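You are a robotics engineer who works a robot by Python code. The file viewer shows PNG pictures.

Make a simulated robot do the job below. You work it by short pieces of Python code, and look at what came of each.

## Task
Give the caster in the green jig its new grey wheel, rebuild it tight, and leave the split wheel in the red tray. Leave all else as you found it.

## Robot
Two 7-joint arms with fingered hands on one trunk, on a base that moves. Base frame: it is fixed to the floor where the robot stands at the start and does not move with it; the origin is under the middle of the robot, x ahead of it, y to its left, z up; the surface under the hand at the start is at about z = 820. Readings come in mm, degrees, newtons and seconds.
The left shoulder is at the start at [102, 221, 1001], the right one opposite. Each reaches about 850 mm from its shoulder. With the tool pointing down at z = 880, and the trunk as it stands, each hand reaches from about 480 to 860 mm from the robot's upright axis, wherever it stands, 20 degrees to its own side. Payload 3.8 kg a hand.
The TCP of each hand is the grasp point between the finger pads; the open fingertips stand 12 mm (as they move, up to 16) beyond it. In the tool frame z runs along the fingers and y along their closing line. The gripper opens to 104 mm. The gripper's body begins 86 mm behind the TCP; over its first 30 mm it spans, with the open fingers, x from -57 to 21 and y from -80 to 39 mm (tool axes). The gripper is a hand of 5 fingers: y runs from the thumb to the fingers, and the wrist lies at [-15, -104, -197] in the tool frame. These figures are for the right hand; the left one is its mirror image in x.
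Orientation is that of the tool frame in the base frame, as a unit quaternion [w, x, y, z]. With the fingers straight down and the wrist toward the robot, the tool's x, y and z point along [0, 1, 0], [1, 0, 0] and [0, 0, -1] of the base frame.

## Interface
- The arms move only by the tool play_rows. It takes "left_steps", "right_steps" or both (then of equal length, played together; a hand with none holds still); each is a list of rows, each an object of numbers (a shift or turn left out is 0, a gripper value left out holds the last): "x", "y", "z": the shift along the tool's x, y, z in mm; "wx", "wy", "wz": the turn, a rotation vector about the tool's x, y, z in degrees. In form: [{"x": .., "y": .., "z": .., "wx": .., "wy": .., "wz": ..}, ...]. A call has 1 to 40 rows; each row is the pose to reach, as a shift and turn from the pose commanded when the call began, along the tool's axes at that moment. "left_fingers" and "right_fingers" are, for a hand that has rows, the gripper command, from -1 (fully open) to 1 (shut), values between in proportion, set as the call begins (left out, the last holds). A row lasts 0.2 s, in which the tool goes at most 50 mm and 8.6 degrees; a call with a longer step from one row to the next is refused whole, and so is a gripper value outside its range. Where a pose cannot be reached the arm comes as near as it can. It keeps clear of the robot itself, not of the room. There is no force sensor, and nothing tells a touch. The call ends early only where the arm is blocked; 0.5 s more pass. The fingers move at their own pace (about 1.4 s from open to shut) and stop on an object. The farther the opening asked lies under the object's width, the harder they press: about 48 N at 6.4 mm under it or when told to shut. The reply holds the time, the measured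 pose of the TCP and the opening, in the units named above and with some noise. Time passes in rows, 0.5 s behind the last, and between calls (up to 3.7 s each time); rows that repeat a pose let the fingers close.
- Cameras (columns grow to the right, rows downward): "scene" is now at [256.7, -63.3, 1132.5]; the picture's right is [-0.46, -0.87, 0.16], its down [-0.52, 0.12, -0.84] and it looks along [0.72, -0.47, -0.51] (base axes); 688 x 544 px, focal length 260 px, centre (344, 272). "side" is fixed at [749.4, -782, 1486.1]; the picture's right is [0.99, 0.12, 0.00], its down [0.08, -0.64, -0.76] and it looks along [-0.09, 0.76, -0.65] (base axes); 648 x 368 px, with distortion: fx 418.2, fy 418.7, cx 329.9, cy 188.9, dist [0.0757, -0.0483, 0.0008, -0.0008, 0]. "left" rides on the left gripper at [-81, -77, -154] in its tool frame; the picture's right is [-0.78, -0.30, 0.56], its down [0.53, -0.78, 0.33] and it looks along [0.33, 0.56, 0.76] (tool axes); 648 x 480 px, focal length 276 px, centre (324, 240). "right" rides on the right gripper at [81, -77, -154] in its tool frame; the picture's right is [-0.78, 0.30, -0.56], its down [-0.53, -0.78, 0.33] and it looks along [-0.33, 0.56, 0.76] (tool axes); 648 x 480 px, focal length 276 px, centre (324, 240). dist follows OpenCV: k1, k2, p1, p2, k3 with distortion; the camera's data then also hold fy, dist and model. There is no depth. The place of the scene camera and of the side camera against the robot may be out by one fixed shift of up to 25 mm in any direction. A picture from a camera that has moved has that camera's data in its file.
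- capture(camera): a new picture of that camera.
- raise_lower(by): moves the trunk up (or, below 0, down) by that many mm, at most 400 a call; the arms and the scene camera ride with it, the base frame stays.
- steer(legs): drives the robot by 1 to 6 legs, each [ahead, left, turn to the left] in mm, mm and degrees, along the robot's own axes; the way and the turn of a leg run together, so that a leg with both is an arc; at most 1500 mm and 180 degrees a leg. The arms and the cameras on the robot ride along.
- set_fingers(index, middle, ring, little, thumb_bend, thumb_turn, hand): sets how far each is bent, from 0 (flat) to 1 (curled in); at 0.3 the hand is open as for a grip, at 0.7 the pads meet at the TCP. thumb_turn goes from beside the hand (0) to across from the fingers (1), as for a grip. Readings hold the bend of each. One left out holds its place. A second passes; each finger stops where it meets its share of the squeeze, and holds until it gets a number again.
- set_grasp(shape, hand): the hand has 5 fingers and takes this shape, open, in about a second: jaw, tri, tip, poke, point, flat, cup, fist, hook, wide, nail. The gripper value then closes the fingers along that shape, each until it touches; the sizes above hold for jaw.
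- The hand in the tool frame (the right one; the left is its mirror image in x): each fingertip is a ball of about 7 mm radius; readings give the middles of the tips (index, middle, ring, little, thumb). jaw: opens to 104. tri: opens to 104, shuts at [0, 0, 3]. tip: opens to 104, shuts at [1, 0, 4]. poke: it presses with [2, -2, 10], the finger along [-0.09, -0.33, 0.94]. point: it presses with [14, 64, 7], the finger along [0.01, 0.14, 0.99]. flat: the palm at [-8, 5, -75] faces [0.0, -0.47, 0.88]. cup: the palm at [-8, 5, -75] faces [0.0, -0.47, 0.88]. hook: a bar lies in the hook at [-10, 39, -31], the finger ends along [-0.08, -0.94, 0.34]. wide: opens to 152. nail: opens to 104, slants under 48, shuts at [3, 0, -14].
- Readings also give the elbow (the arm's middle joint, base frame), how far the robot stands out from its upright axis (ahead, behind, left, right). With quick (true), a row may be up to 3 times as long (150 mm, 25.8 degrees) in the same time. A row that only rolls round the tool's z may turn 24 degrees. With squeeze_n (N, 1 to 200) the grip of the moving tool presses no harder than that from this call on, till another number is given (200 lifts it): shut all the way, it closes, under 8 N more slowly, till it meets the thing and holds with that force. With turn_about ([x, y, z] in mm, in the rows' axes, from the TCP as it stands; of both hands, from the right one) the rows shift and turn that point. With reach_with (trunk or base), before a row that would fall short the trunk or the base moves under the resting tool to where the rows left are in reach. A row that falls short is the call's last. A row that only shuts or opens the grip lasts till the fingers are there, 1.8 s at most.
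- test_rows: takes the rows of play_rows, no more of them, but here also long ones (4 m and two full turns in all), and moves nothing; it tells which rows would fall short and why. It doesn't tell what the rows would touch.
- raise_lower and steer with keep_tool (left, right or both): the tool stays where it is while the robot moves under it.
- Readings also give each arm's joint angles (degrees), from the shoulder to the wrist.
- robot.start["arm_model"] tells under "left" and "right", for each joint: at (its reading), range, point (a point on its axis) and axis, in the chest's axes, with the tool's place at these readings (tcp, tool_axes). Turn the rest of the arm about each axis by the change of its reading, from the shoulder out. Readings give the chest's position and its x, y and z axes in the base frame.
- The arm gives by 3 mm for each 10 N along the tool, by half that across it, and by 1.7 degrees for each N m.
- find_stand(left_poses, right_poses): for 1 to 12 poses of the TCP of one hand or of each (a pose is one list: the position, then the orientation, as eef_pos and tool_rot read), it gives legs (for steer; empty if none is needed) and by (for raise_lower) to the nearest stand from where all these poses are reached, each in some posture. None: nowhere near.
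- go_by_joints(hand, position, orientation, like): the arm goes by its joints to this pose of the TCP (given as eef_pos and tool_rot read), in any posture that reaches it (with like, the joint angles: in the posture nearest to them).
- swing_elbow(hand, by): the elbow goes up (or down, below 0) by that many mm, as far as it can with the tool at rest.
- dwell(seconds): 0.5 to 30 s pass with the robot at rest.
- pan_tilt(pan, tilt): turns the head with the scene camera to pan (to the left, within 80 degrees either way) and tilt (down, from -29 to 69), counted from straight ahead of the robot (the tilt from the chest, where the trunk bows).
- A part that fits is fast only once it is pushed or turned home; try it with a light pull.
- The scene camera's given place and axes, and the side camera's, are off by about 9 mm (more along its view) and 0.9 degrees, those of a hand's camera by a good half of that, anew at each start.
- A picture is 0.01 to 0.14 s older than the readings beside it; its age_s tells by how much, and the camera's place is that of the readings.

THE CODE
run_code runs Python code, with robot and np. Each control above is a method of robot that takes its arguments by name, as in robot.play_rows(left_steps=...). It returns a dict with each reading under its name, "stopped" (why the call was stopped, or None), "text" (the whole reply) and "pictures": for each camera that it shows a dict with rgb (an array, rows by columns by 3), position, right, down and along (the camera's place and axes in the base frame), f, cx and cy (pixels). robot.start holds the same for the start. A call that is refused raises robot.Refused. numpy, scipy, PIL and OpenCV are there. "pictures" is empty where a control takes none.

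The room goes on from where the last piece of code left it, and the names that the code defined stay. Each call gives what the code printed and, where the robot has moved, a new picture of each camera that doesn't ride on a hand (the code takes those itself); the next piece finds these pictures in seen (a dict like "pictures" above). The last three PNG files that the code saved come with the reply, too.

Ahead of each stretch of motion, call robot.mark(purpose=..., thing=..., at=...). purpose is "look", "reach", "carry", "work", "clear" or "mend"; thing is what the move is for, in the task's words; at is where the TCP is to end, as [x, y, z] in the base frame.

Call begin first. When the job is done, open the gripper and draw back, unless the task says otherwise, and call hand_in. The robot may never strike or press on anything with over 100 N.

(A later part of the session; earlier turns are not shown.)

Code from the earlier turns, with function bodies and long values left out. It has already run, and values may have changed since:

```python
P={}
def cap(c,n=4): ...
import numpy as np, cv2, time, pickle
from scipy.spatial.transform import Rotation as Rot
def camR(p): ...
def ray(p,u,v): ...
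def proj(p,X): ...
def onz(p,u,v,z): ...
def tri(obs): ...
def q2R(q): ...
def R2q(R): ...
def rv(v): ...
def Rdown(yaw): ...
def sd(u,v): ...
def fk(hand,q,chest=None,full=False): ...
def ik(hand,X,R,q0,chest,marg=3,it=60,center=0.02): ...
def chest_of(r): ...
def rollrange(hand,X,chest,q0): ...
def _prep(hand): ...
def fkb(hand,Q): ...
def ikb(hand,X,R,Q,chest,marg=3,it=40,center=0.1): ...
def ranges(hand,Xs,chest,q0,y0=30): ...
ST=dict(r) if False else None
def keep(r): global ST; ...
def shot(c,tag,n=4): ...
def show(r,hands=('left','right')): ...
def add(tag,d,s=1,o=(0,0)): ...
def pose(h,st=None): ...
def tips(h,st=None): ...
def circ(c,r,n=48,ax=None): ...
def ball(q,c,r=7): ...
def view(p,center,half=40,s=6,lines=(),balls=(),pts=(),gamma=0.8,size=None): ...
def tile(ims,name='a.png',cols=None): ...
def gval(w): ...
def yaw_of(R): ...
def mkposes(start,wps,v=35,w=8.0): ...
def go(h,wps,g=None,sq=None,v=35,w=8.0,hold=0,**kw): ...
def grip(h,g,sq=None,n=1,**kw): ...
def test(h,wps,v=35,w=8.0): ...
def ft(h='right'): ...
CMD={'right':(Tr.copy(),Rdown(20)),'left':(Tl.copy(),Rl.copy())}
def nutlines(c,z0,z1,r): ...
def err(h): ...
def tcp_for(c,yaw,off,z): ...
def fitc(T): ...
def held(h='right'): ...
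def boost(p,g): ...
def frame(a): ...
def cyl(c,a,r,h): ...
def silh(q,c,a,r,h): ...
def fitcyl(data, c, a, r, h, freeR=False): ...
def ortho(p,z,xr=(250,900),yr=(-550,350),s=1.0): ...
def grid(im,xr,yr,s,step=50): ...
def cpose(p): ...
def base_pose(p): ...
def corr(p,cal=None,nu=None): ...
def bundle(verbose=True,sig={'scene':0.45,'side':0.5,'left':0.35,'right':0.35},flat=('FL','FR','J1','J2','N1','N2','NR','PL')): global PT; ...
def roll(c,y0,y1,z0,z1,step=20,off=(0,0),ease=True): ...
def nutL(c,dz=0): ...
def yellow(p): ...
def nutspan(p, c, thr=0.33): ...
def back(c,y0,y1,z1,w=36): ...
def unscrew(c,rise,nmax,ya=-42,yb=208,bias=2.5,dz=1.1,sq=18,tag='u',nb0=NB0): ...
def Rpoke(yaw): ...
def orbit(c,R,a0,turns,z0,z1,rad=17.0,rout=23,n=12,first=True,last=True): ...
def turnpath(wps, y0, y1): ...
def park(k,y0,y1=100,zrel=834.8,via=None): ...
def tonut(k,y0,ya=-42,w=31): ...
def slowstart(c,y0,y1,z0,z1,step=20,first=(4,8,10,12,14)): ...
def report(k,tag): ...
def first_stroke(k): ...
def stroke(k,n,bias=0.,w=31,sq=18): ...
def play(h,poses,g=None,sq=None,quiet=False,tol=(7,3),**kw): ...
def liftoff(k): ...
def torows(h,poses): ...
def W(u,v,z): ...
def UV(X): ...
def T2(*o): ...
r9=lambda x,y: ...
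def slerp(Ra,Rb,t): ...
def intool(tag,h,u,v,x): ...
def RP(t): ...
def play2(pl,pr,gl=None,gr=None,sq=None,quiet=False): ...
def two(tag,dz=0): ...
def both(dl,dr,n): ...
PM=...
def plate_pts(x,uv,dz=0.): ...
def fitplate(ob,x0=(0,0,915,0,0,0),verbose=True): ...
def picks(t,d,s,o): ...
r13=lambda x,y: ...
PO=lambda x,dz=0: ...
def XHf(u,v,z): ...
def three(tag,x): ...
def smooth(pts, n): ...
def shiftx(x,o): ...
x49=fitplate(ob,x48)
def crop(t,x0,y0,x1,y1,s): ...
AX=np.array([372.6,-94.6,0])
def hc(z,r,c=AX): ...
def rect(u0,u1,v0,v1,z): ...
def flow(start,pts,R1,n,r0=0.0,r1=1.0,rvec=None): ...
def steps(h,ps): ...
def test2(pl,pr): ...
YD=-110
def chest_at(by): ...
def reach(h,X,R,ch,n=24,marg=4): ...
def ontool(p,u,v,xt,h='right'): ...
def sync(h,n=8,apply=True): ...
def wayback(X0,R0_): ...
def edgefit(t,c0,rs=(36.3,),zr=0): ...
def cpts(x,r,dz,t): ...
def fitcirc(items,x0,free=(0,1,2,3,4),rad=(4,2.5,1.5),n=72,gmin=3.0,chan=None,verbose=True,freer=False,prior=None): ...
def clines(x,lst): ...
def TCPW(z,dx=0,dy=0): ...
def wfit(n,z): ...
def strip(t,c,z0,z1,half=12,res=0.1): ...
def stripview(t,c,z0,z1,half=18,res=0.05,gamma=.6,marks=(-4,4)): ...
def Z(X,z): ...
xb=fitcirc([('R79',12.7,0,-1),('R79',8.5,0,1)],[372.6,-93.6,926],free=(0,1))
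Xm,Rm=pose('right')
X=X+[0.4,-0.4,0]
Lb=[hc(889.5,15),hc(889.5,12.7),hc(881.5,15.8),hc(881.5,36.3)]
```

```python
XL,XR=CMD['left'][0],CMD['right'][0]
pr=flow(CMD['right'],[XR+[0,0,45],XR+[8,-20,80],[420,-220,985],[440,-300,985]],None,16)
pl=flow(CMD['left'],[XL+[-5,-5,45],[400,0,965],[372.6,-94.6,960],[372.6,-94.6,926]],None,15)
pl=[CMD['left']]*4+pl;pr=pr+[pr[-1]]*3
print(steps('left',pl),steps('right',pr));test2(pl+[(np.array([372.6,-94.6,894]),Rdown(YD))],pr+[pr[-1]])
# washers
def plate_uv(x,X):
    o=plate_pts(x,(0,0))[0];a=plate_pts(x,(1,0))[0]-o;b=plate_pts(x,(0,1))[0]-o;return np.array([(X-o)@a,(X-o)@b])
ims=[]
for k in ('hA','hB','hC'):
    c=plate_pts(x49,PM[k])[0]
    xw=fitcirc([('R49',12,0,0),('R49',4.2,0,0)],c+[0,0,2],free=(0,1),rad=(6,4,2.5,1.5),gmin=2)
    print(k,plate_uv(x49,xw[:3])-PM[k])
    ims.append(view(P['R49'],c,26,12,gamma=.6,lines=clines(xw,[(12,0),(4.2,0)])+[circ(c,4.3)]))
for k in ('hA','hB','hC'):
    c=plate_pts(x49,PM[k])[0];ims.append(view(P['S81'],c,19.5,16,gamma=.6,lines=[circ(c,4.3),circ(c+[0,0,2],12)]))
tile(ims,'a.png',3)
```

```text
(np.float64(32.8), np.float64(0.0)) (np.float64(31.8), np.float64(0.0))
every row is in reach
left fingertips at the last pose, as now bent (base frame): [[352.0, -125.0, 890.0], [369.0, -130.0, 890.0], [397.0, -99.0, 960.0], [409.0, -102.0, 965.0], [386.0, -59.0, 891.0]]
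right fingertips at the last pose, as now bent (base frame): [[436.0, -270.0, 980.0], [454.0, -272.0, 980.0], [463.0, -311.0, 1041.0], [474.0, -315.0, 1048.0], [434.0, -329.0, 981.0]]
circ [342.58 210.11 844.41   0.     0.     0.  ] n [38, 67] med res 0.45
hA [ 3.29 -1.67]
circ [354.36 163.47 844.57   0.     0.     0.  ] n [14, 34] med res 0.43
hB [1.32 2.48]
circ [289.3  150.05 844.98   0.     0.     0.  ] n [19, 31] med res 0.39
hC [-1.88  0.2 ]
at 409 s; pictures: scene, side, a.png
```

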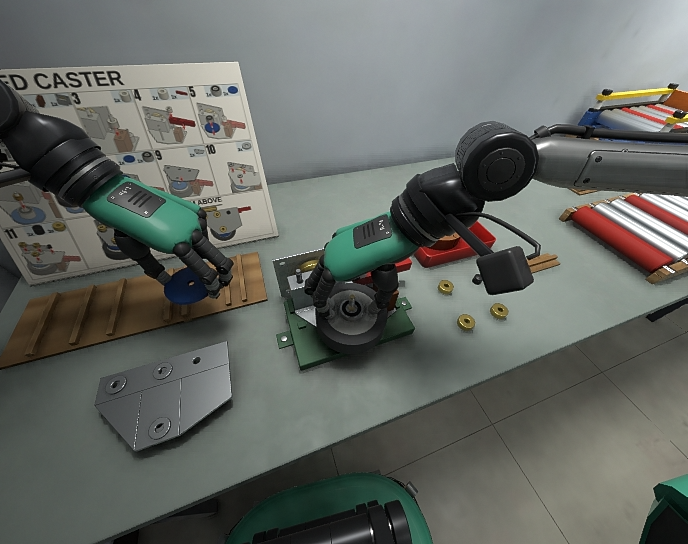

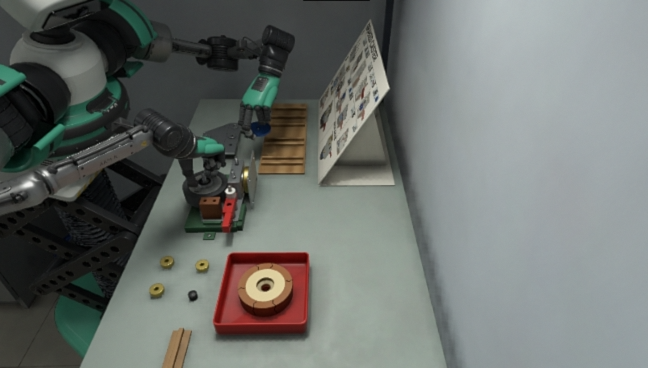

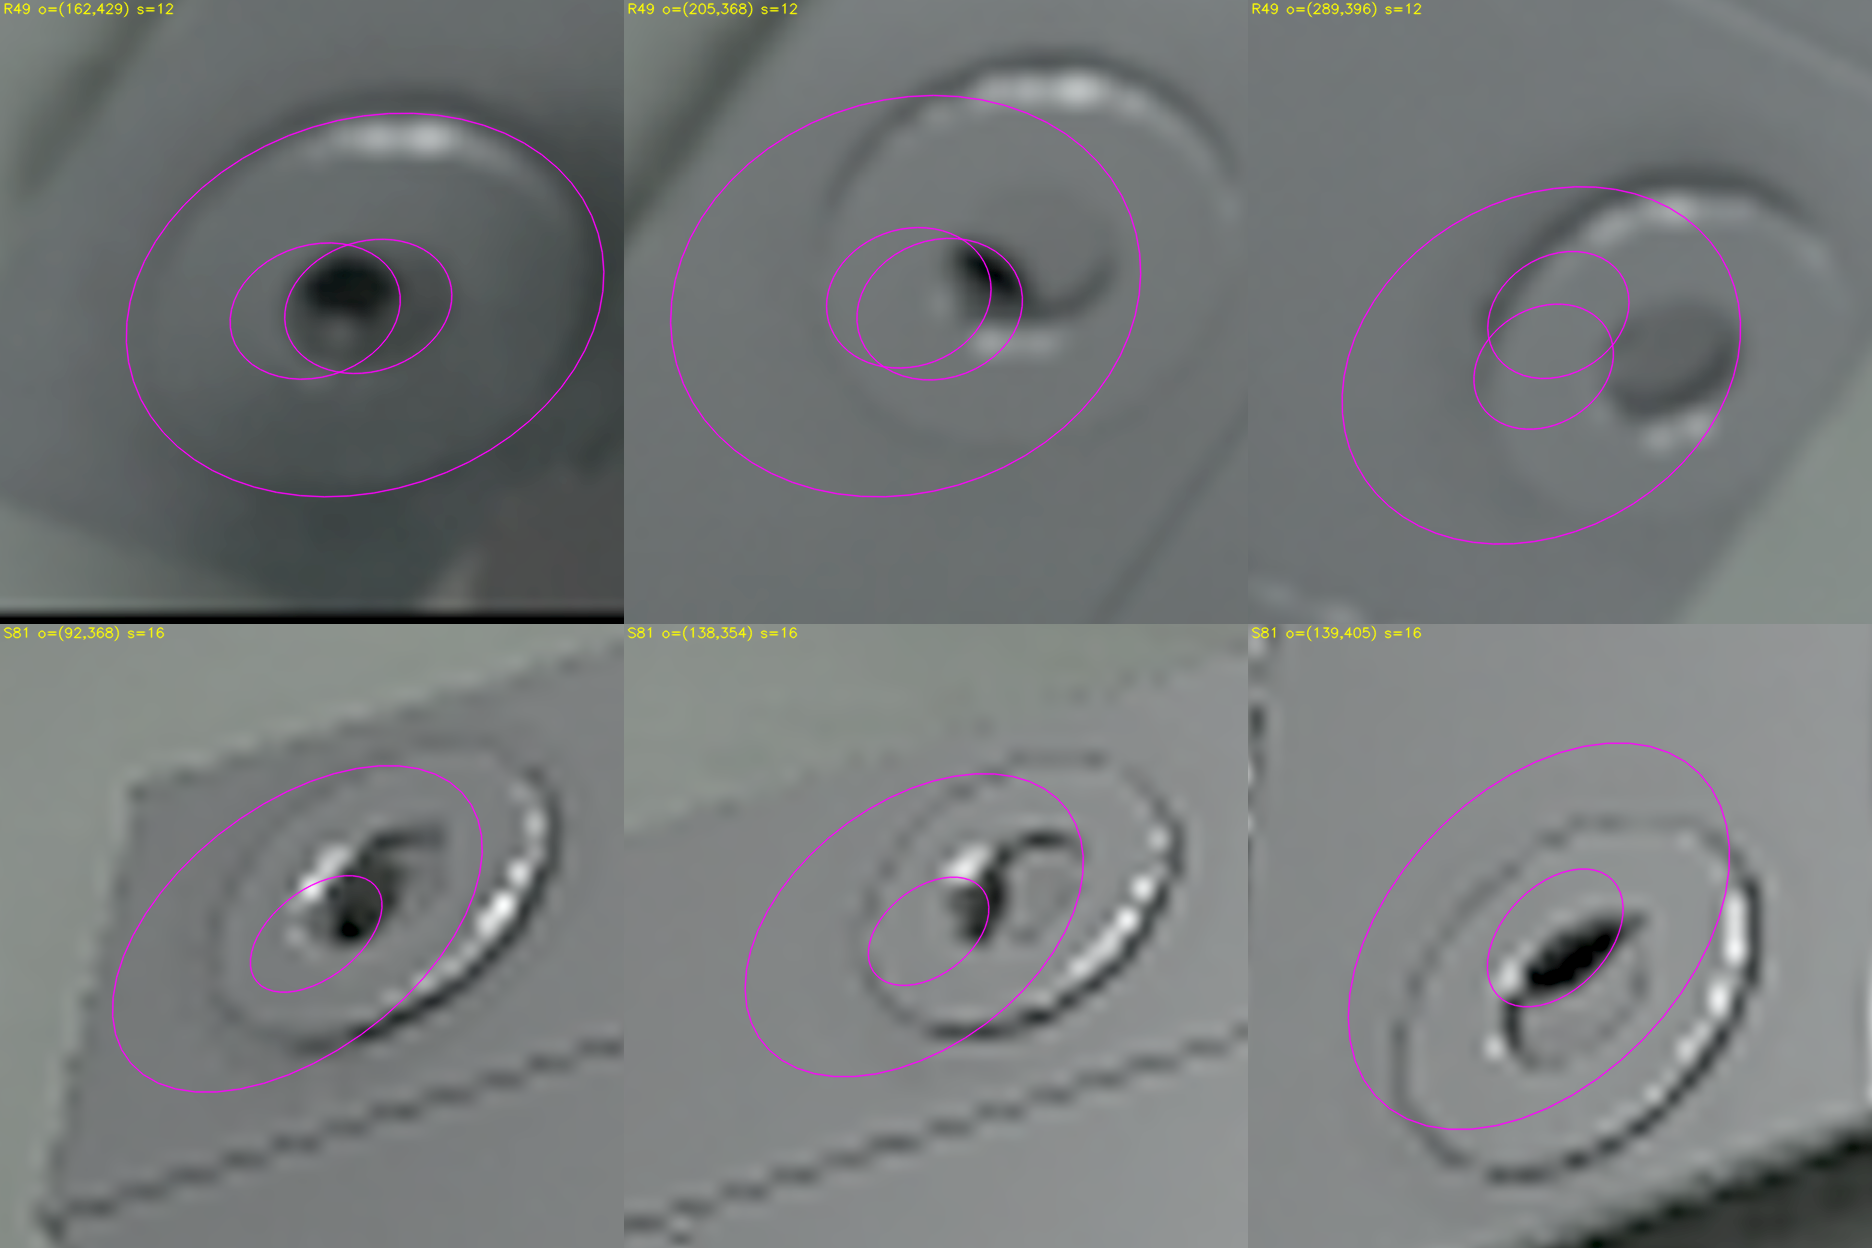

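```python
robot.mark(purpose='carry',thing='upper blue disc, onto the axle',at=[372.6,-94.6,894.5])
play2(pl,pr);ft('left')
shot('right','R82');shot('left','L82');shot('scene','S82');shot('side','SD82')
BL=[-1,0,1]
for t in ('L82','S82'):
    fitcirc([(t,32.7,0,1)],[372.6,-94.6,925],chan=BL,free=(0,1,3,4));fitcirc([(t,36.3,0,1)],[372.6,-94.6,881.5],free=(0,1))
Ld=[hc(925.4,32.7),hc(921.4,32.7),hc(925.4,4.3),hc(915.3,3)]
tile([view(P['L82'],W(0,0,915),(80,73),6,gamma=.6,lines=Ld),view(P['S82'],W(0,0,905),(48,44),10,gamma=.6,lines=Ld)],'a.png')
tile([stripview(t,AX,885,945,half=18,res=0.075,marks=(-15,-4,4,15)) for t in ('L82','S82','R82','SD82')],'b.png')
```

```text
left t 412.7 [372.8 -95.8 924.7] err [ 0.2 -1.2 -1.3] [-0.02 -0.11  0.08] w 55.8
right t 412.7 [ 440.6 -301.1  983.1] err [ 0.6 -1.1 -1.9] [ 0.11 -0.01 -0.1 ] w 45.1
left tips [[-9.0, 34.7, 3.9], [8.0, 32.9, 2.6], [25.0, -3.7, -65.6], [36.8, -6.0, -70.5], [-0.3, -37.9, 3.3]] bend [0.49, 0.5, 1.0, 1.0, 0.48, 1.0] q [76.3, 16.4, -57.9, 106.9, -91.1, 86.1, 152.5]
circ [373.31 -92.7  925.    -3.54  -1.3    0.  ] n [42] med res 0.26
circ [372.63 -95.23 881.5    0.     0.     0.  ] n [37] med res 0.12
circ [373.51 -93.61 925.    -2.23  -2.79   0.  ] n [62] med res 0.19
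circ [373.93 -94.24 881.5    0.     0.     0.  ] n [51] med res 0.18
at 413 s; pictures: scene, side, a.png, b.png
```

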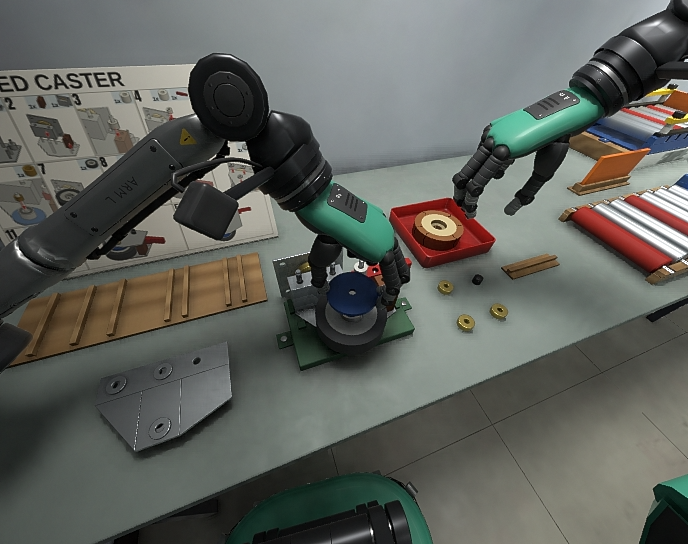

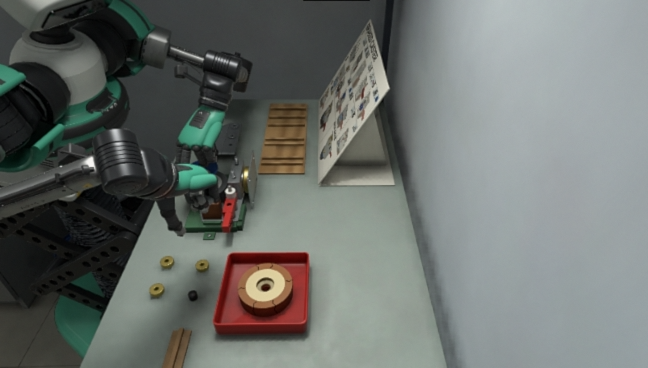

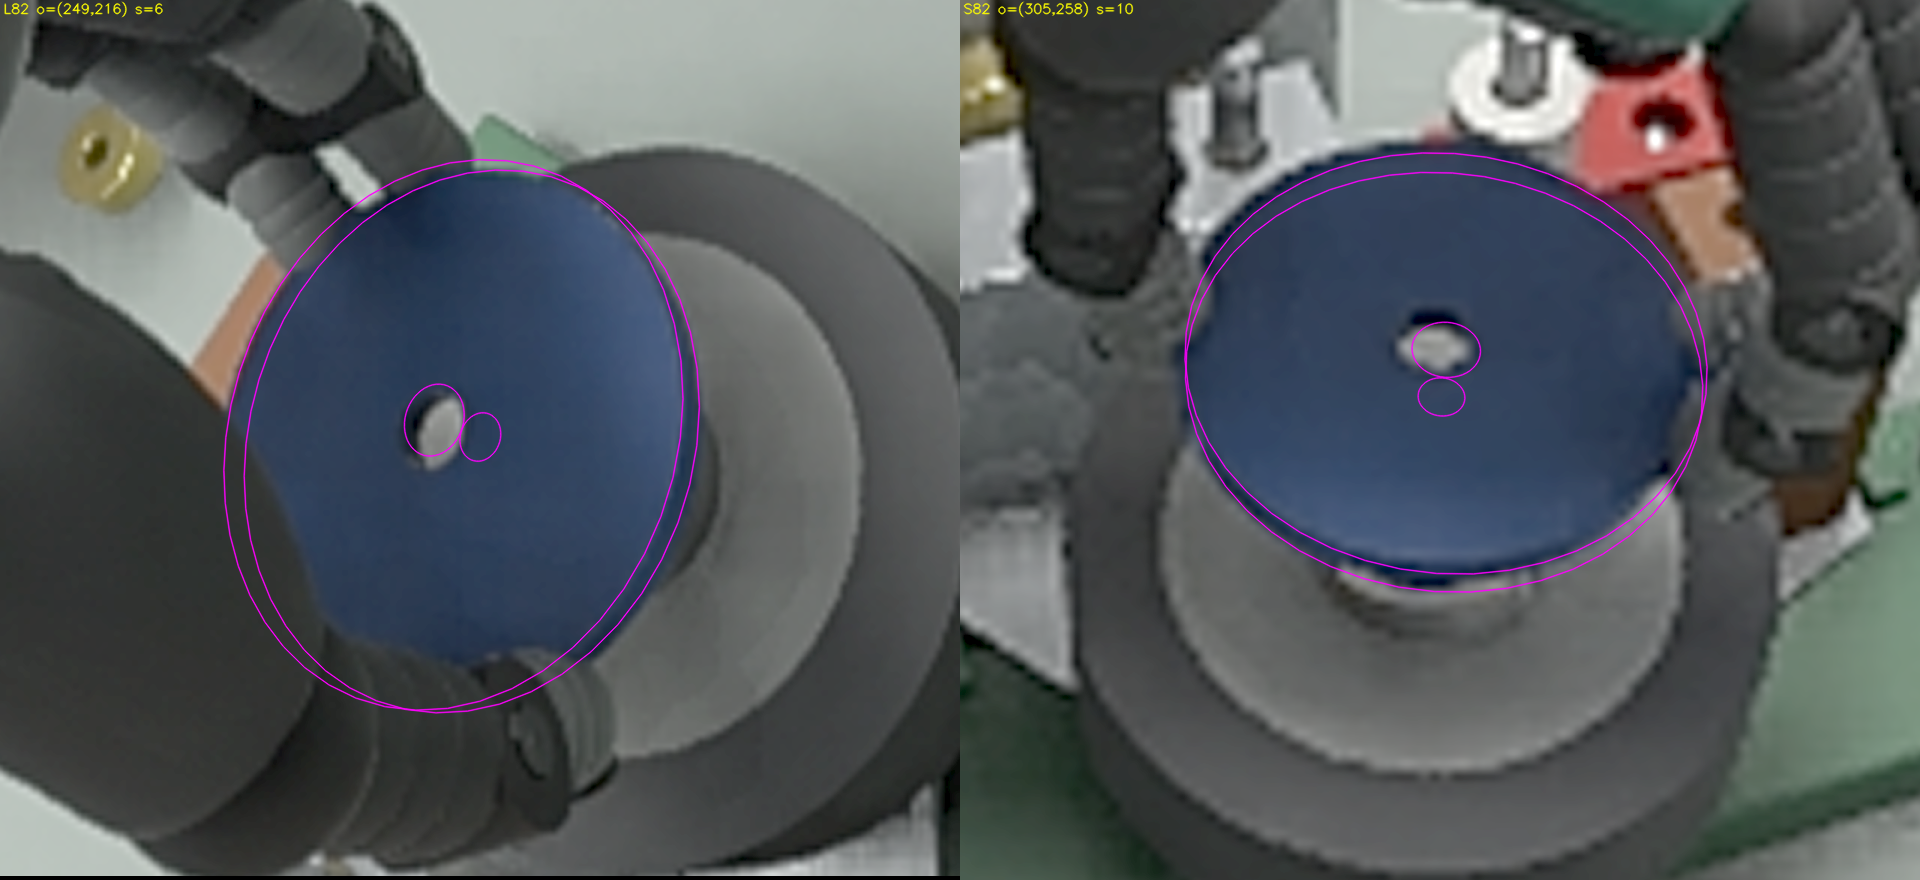

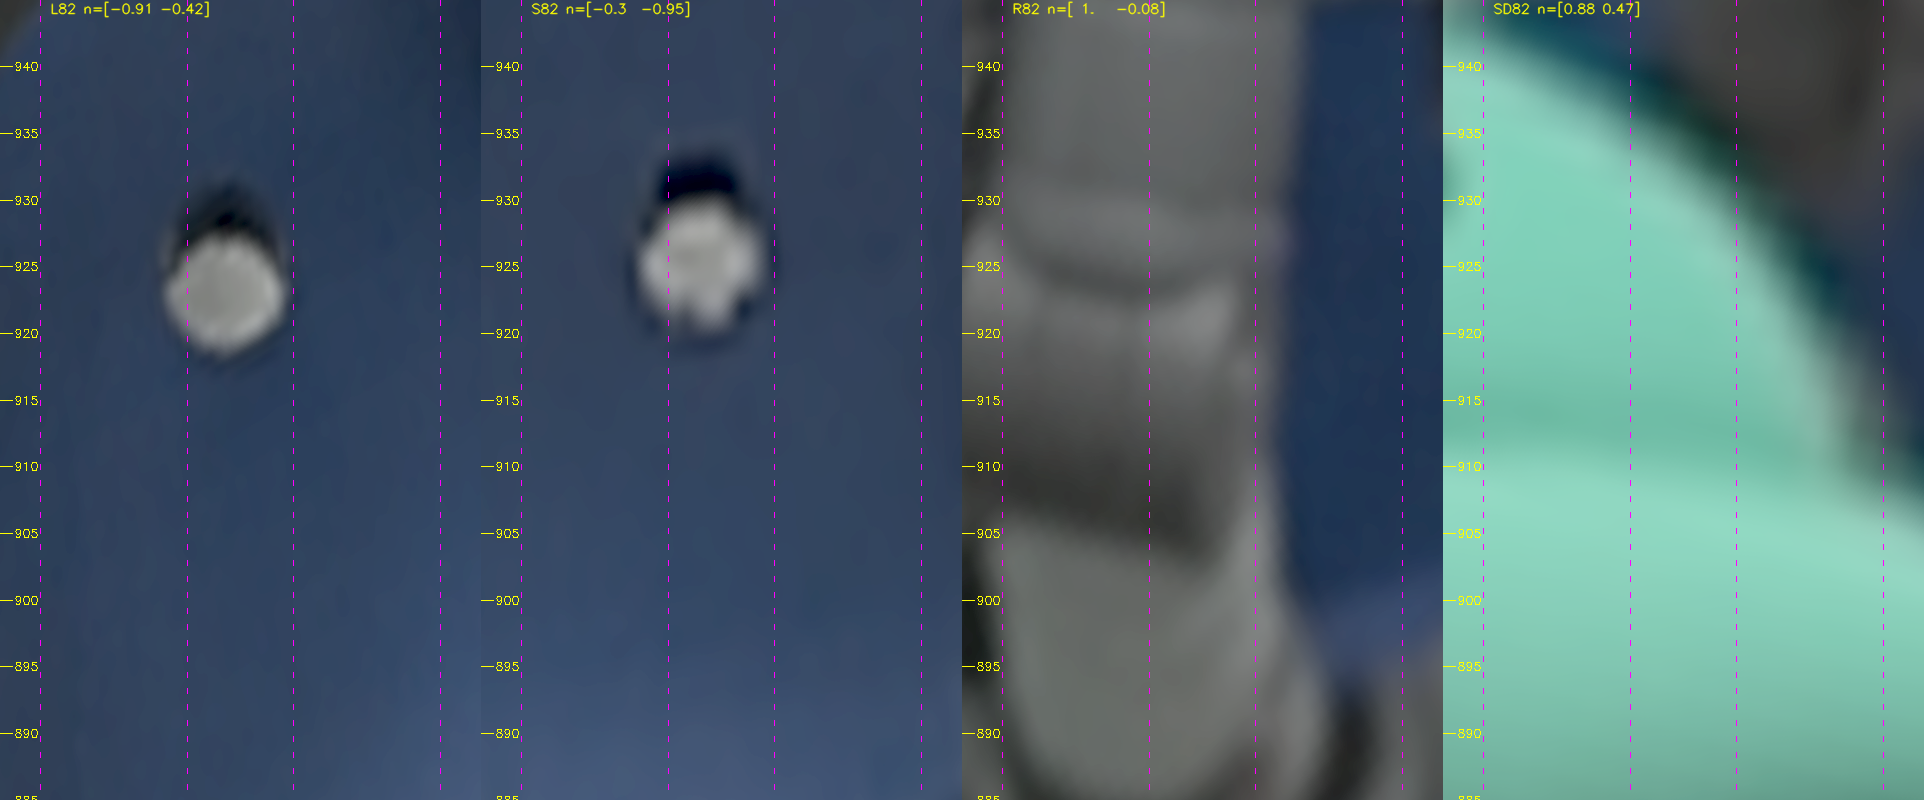

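```python
X=CMD['left'][0]+[-1.75,0.1,0]
go('left',[(Z(X,921),None,1.5)])
shot('left','L83');shot('scene','S83')
for t in ('L83','S83'):
    fitcirc([(t,32.7,0,1)],[372.6,-94.6,921],chan=BL,free=(0,1,3,4));fitcirc([(t,36.3,0,1)],[372.6,-94.6,881.5],free=(0,1))
tile([stripview(t,AX,900,935,half=14,res=0.05,marks=(-4,4)) for t in ('L83','S83','S81')],'a.png')
```

```text
left t 414.0 pos [370.6 -94.2 922.1] yaw -109.9 err [-0.25  0.3   1.1 ] [-0.02 -0.11  0.08] w 55.8 
circ [370.63 -92.8  921.    -4.44  -1.04   0.  ] n [43] med res 0.20
circ [372.76 -95.08 881.5    0.     0.     0.  ] n [34] med res 0.10
circ [370.91 -93.36 921.    -2.16  -3.39   0.  ] n [66] med res 0.20
circ [373.94 -94.27 881.5    0.     0.     0.  ] n [44] med res 0.12
at 414 s; pictures: scene, side, a.png
```

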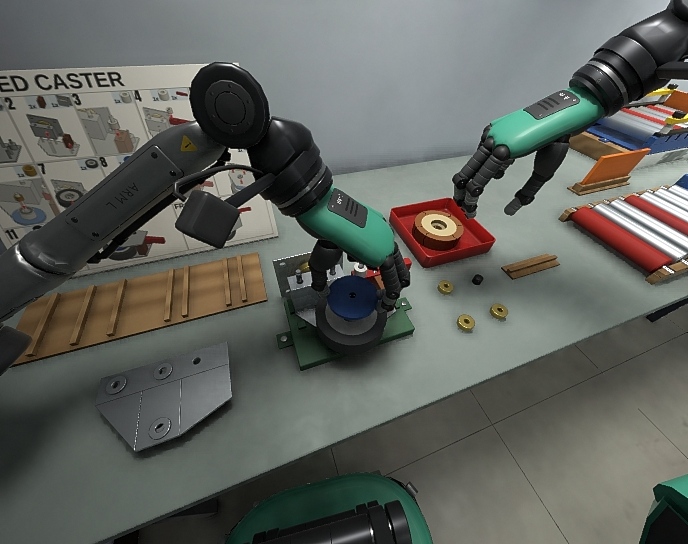

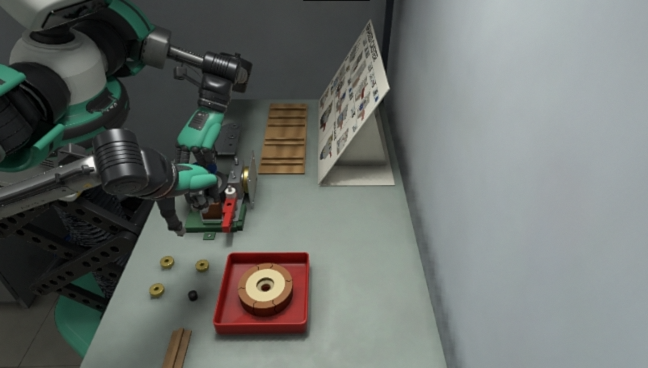

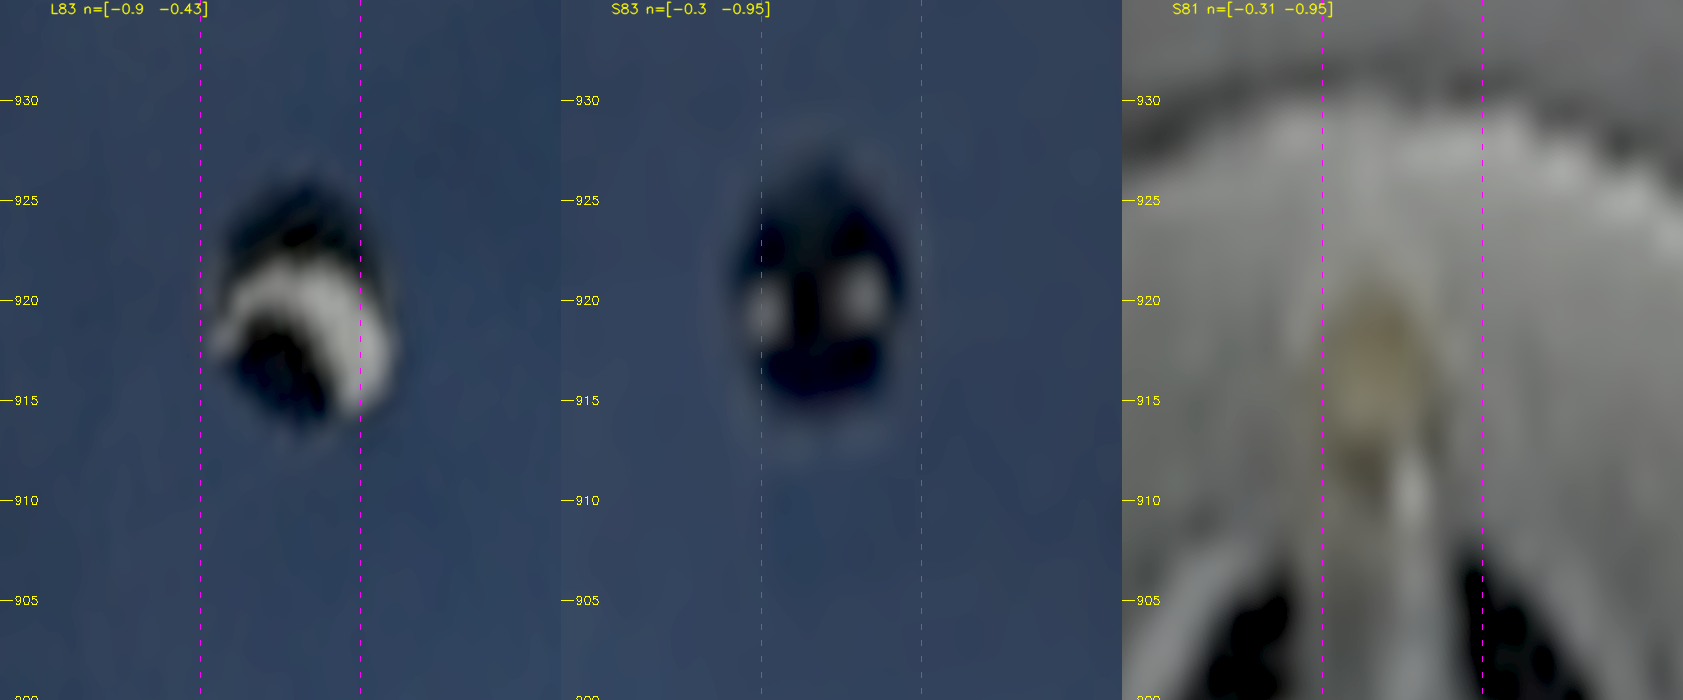

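```python
X=CMD['left'][0]+[1.6,-0.3,0]
go('left',[(Z(X,920.5),None,0.9),(Z(X,911),None,1.6)]);ft('left')
shot('left','L84');shot('scene','S84')
for t in ('L84','S84'):
    fitcirc([(t,32.7,0,1)],[372.6,-94.6,911],chan=BL,free=(0,1,3,4))
tile([view(P['L84'],W(0,0,912),(80,73),6,gamma=.6),view(P['S84'],W(0,0,905),(48,44),10,gamma=.6)],'a.png')
```

```text
left t 415.8 pos [373.1 -94.9 910.2] yaw -109.9 err [ 0.65 -0.1  -0.8 ] [ 0.11 -0.02  0.08] w 55.8 
left tips [[-9.0, 34.7, 3.9], [8.0, 32.9, 2.6], [25.0, -3.7, -65.6], [36.8, -6.0, -70.5], [-0.3, -37.9, 3.3]] bend [0.49, 0.5, 1.0, 1.0, 0.48, 1.0] q [74.9, 17.0, -59.0, 107.2, -92.3, 84.9, 151.6]
circ [372.35 -91.85 911.    -3.47   0.43   0.  ] n [44] med res 0.29
circ [372.9  -94.06 911.    -1.19  -3.14   0.  ] n [67] med res 0.19
at 416 s; pictures: scene, side, a.png
```

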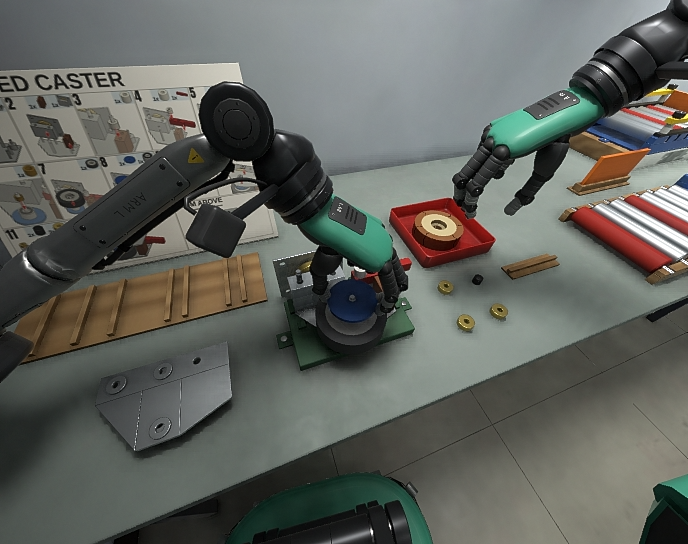

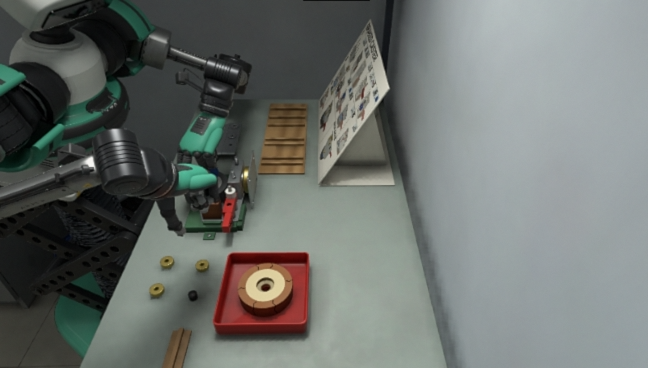

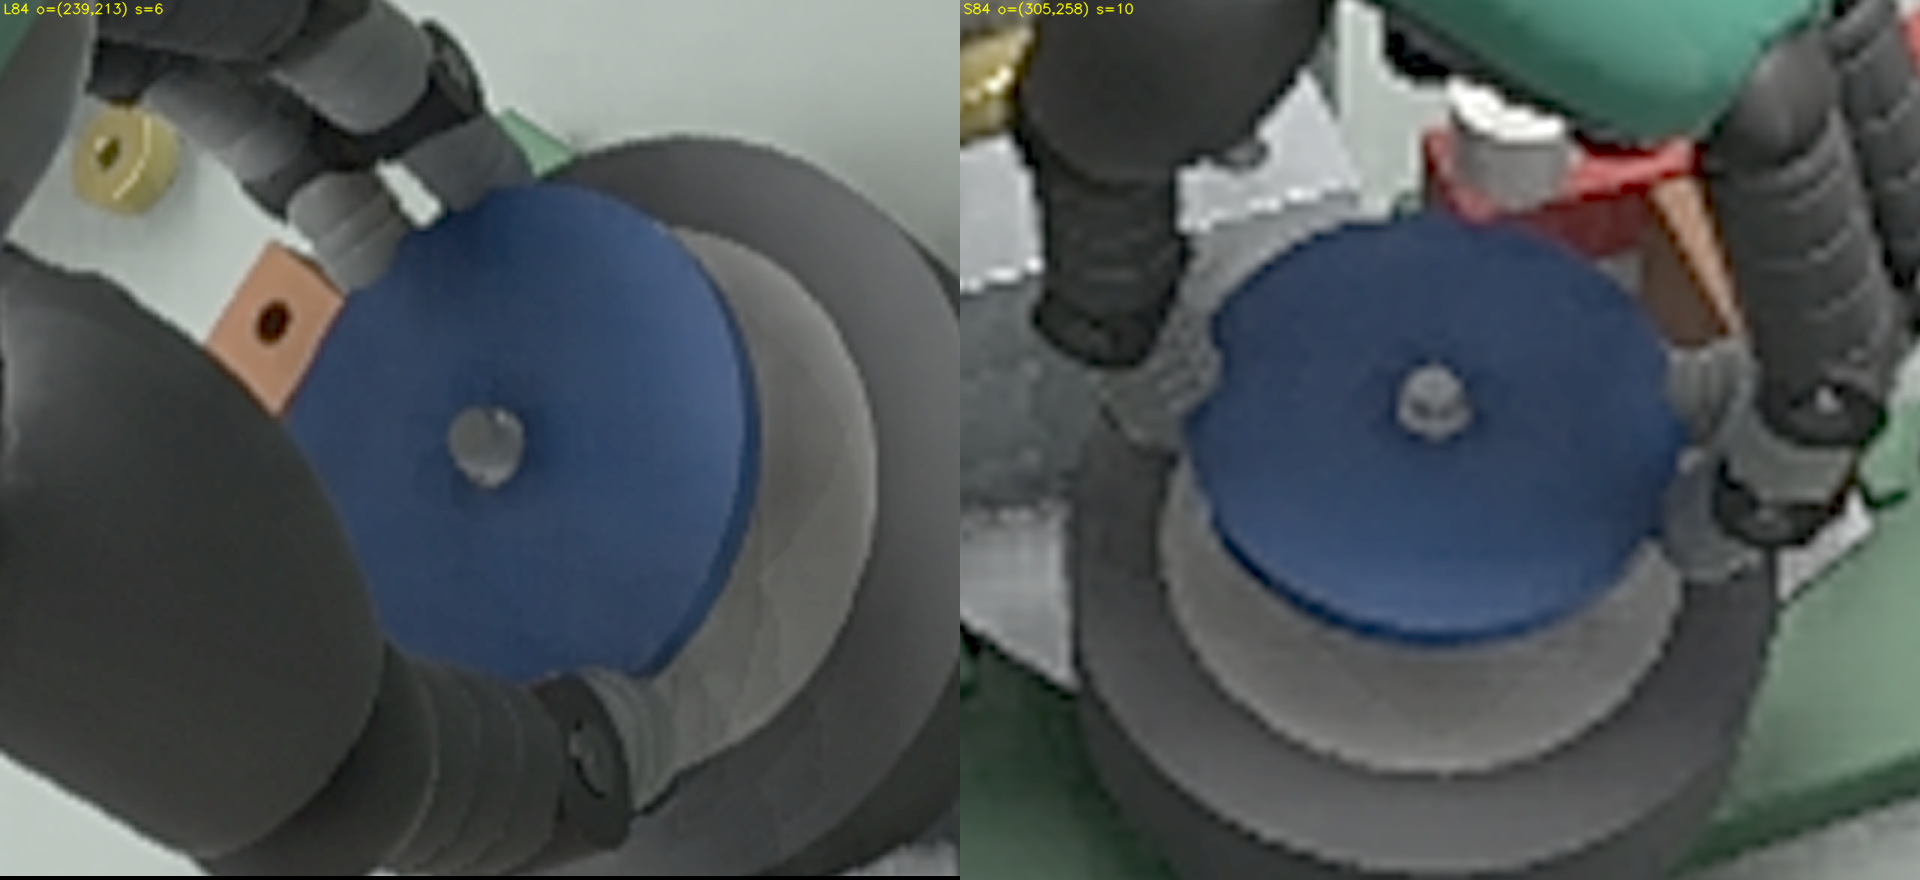

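```python
go('left',[(Z(X,899),None,4),(Z(X,894.3),None,1.6)])
robot.mark(purpose='clear',thing='upper blue disc on the axle',at=[372.5,-94.8,950])
grip('left',gval(80),8,n=1);ft('left')
XL=CMD['left'][0]
pl=flow(CMD['left'],[XL+[0,0,40],XL+[10,20,70],[410,60,975]],-100,11,0.3,1);print(steps('left',pl))
play('left',pl,sq=200)
shot('scene','S85');shot('side','SD85');shot('right','R85')
Ld=[hc(893.7,32.7),hc(889.7,32.7),hc(881.5,49.5)]
tile([view(P['SD85'],W(0,0,890),(40,36.5),12,gamma=.7,lines=Ld),view(P['S85'],W(0,0,890),(60,55),8,gamma=.7,lines=Ld)],'a.png')
fitcirc([('S85',32.7,0,1)],[372.6,-94.6,893.7],chan=BL,free=(0,1,3,4));fitcirc([('S85',49.5,0,-1)],[372.6,-94.6,881.5],free=(0,1))
```

```text
left t 417.5 pos [373.1 -91.9 894.9] yaw -109.8 err [0.65 2.9  0.6 ] [ 0.09 -0.13  0.19] w 44.8 
left t 418.8 pos [370.5 -93.  895.7] yaw -109.9 err [-1.95  1.8   1.4 ] [-0.02 -0.11  0.08] w 78.3 
left tips [[-7.5, 47.6, 3.2], [9.3, 45.9, 4.2], [25.2, -6.4, -56.4], [36.2, -8.1, -63.3], [-0.2, -47.9, 3.0]] bend [0.39, 0.4, 0.96, 0.97, 0.4, 0.99] q [73.3, 18.0, -60.0, 107.9, -93.4, 83.7, 150.6]
(np.float64(34.9), np.float64(1.7))
left t 421.5 pos [409.6  59.  976.1] yaw -100.2 err [-0.4 -1.   1.1] [ 0.01  0.11 -0.21] w 78.1 
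circ [372.46 -94.67 893.7   -0.37  -1.86   0.  ] n [72] med res 0.10
circ [375.1  -95.35 881.5    0.     0.     0.  ] n [45] med res 0.47
at 421 s; pictures: scene, side, a.png
```

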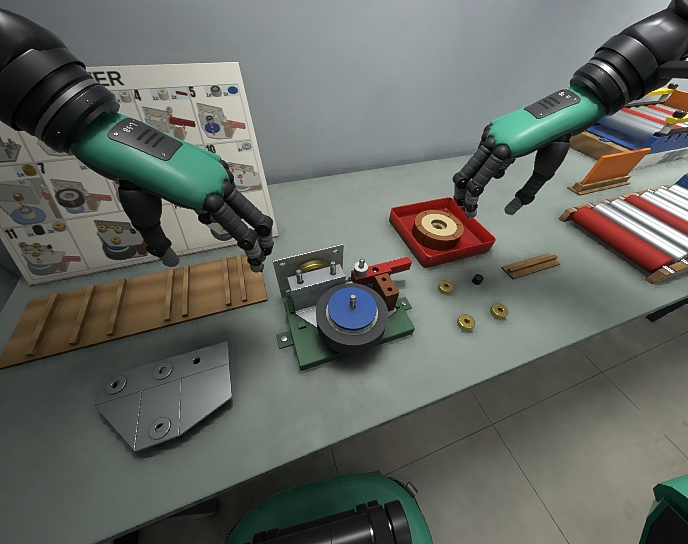

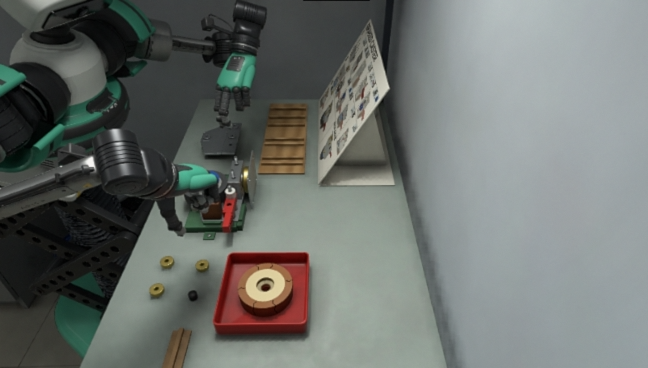

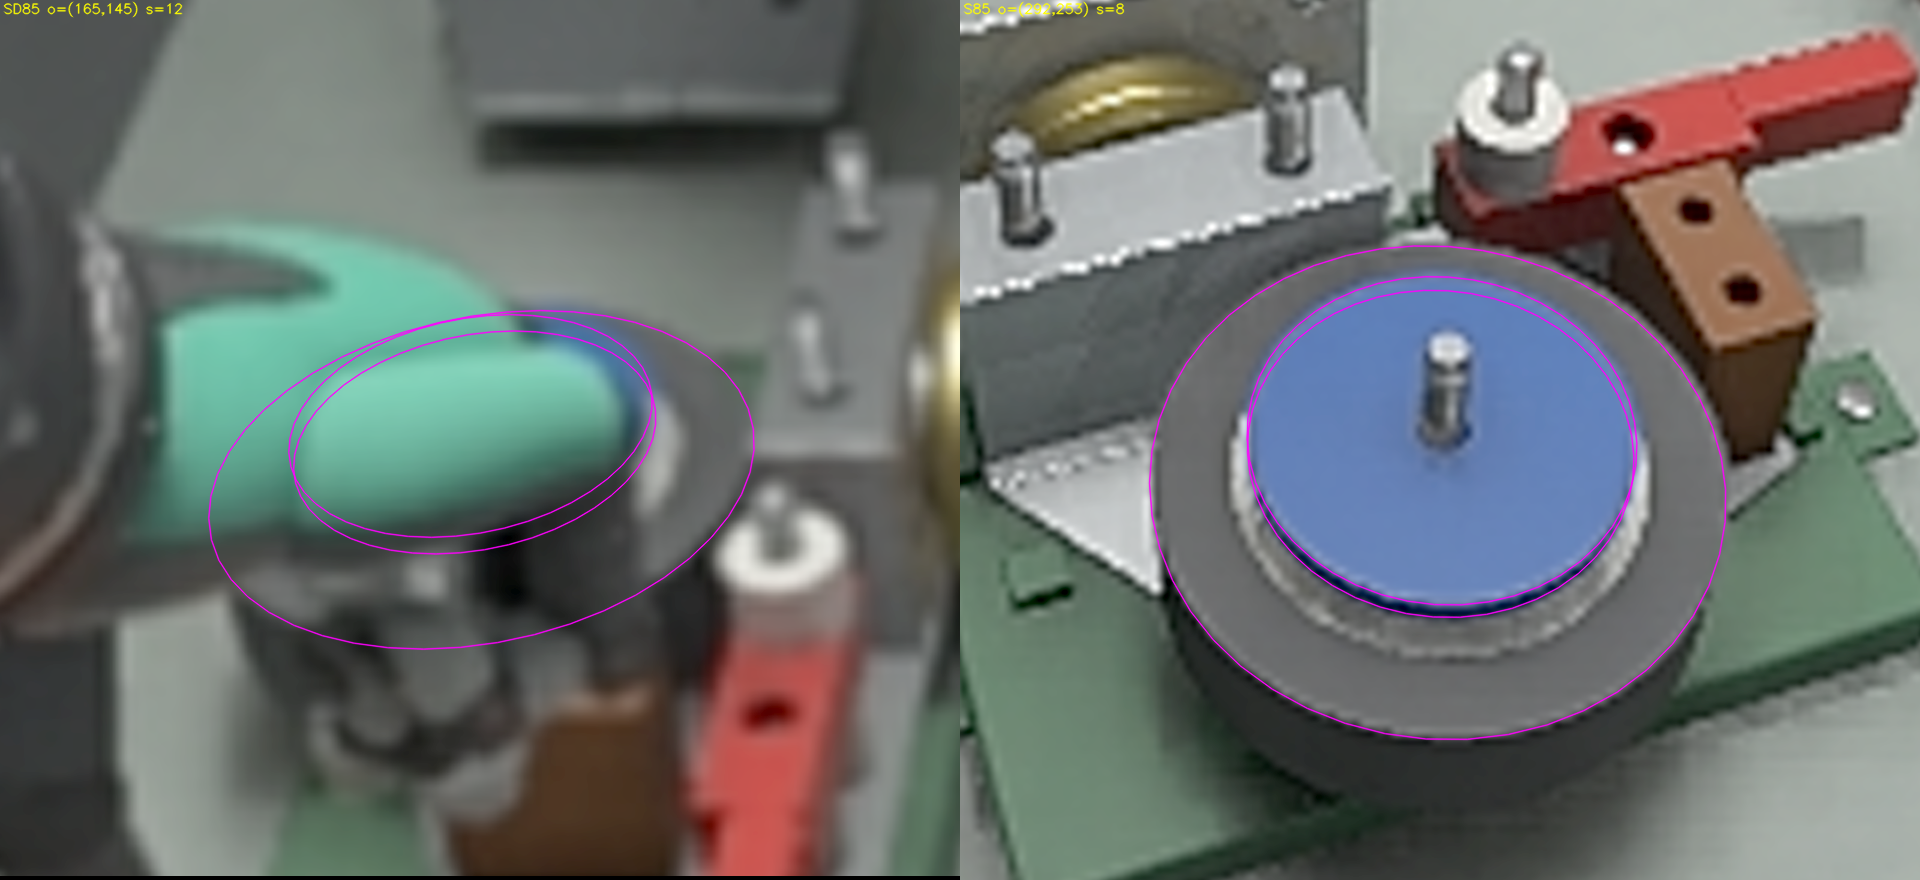

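```python
shot('scene','S86',12)
robot.mark(purpose='reach',thing='washers on the parked side plate',at=[300,215,852])
r=keep(robot.raise_lower(by=180,keep_tool='both'));print(r['stopped'],chest_of(ST))
for h in('left','right'):
    X,R=pose(h);print(h,X,X-CMD[h][0],np.degrees(Rot.from_matrix(R@CMD[h][1].T).as_rotvec()),ST[h+'_elbow'],ST[h+'_joint angles'])
keep(robot.set_grasp(shape='point',hand='left'));ft('left')
sync('right');sync('left')
shot('left','L87');shot('scene','S87',8)
tile([view(P['L87'],(324,240),(324,240),1.45,gamma=.7,balls=tips('left')),view(P['S87'],CMD['left'][0],(80,60),5.8,gamma=.7,balls=tips('left'))],'a.png')
```

```text
None (array([ -21.1,   -0. , 1278.5]), array([[ 1.  ,  0.  ,  0.03],
       [ 0.  ,  1.  , -0.  ],
       [-0.03,  0.  ,  1.  ]]))
left [407.7  59.2 975.2] [-2.3 -0.8  0.2] [0.   0.   0.13] [206.8, 385.2, 1123.4] [48.6, 39.0, -53.6, 101.4, -92.1, 77.3, 128.3]
right [ 439.7 -300.7  981.6] [-0.3 -0.7 -3.4] [ 0.11 -0.01 -0.21] [133.7, -488.5, 1279.6] [98.4, 72.3, -113.9, 94.0, 128.6, -57.3, -75.6]
left tips [[-14.4, 65.6, -0.4], [10.8, -8.1, -52.1], [23.8, -10.5, -57.3], [37.4, -10.2, -61.6], [-19.4, 33.0, -28.5]] bend [0.27, 0.96, 0.96, 0.97, 0.98, 0.56] q [48.6, 39.1, -53.5, 101.4, -92.1, 77.3, 128.4]
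right cmd offset [-0.58 -1.03 -1.59] per tip [[-0.1, -1.1, -1.8], [0.3, -1.4, -1.5], [-1.4, -0.5, -0.9], [-0.3, -1.2, -2.2], [-1.4, -0.9, -1.7]]
left cmd offset [-1.41 -0.7   1.23] per tip [[-0.9, -0.3, 1.6], [-2.3, -0.7, 0.9], [-0.9, -0.5, 0.7], [-2.0, -0.9, 2.4], [-0.8, -1.1, 0.5]]
at 426 s; pictures: scene, side, a.png
```

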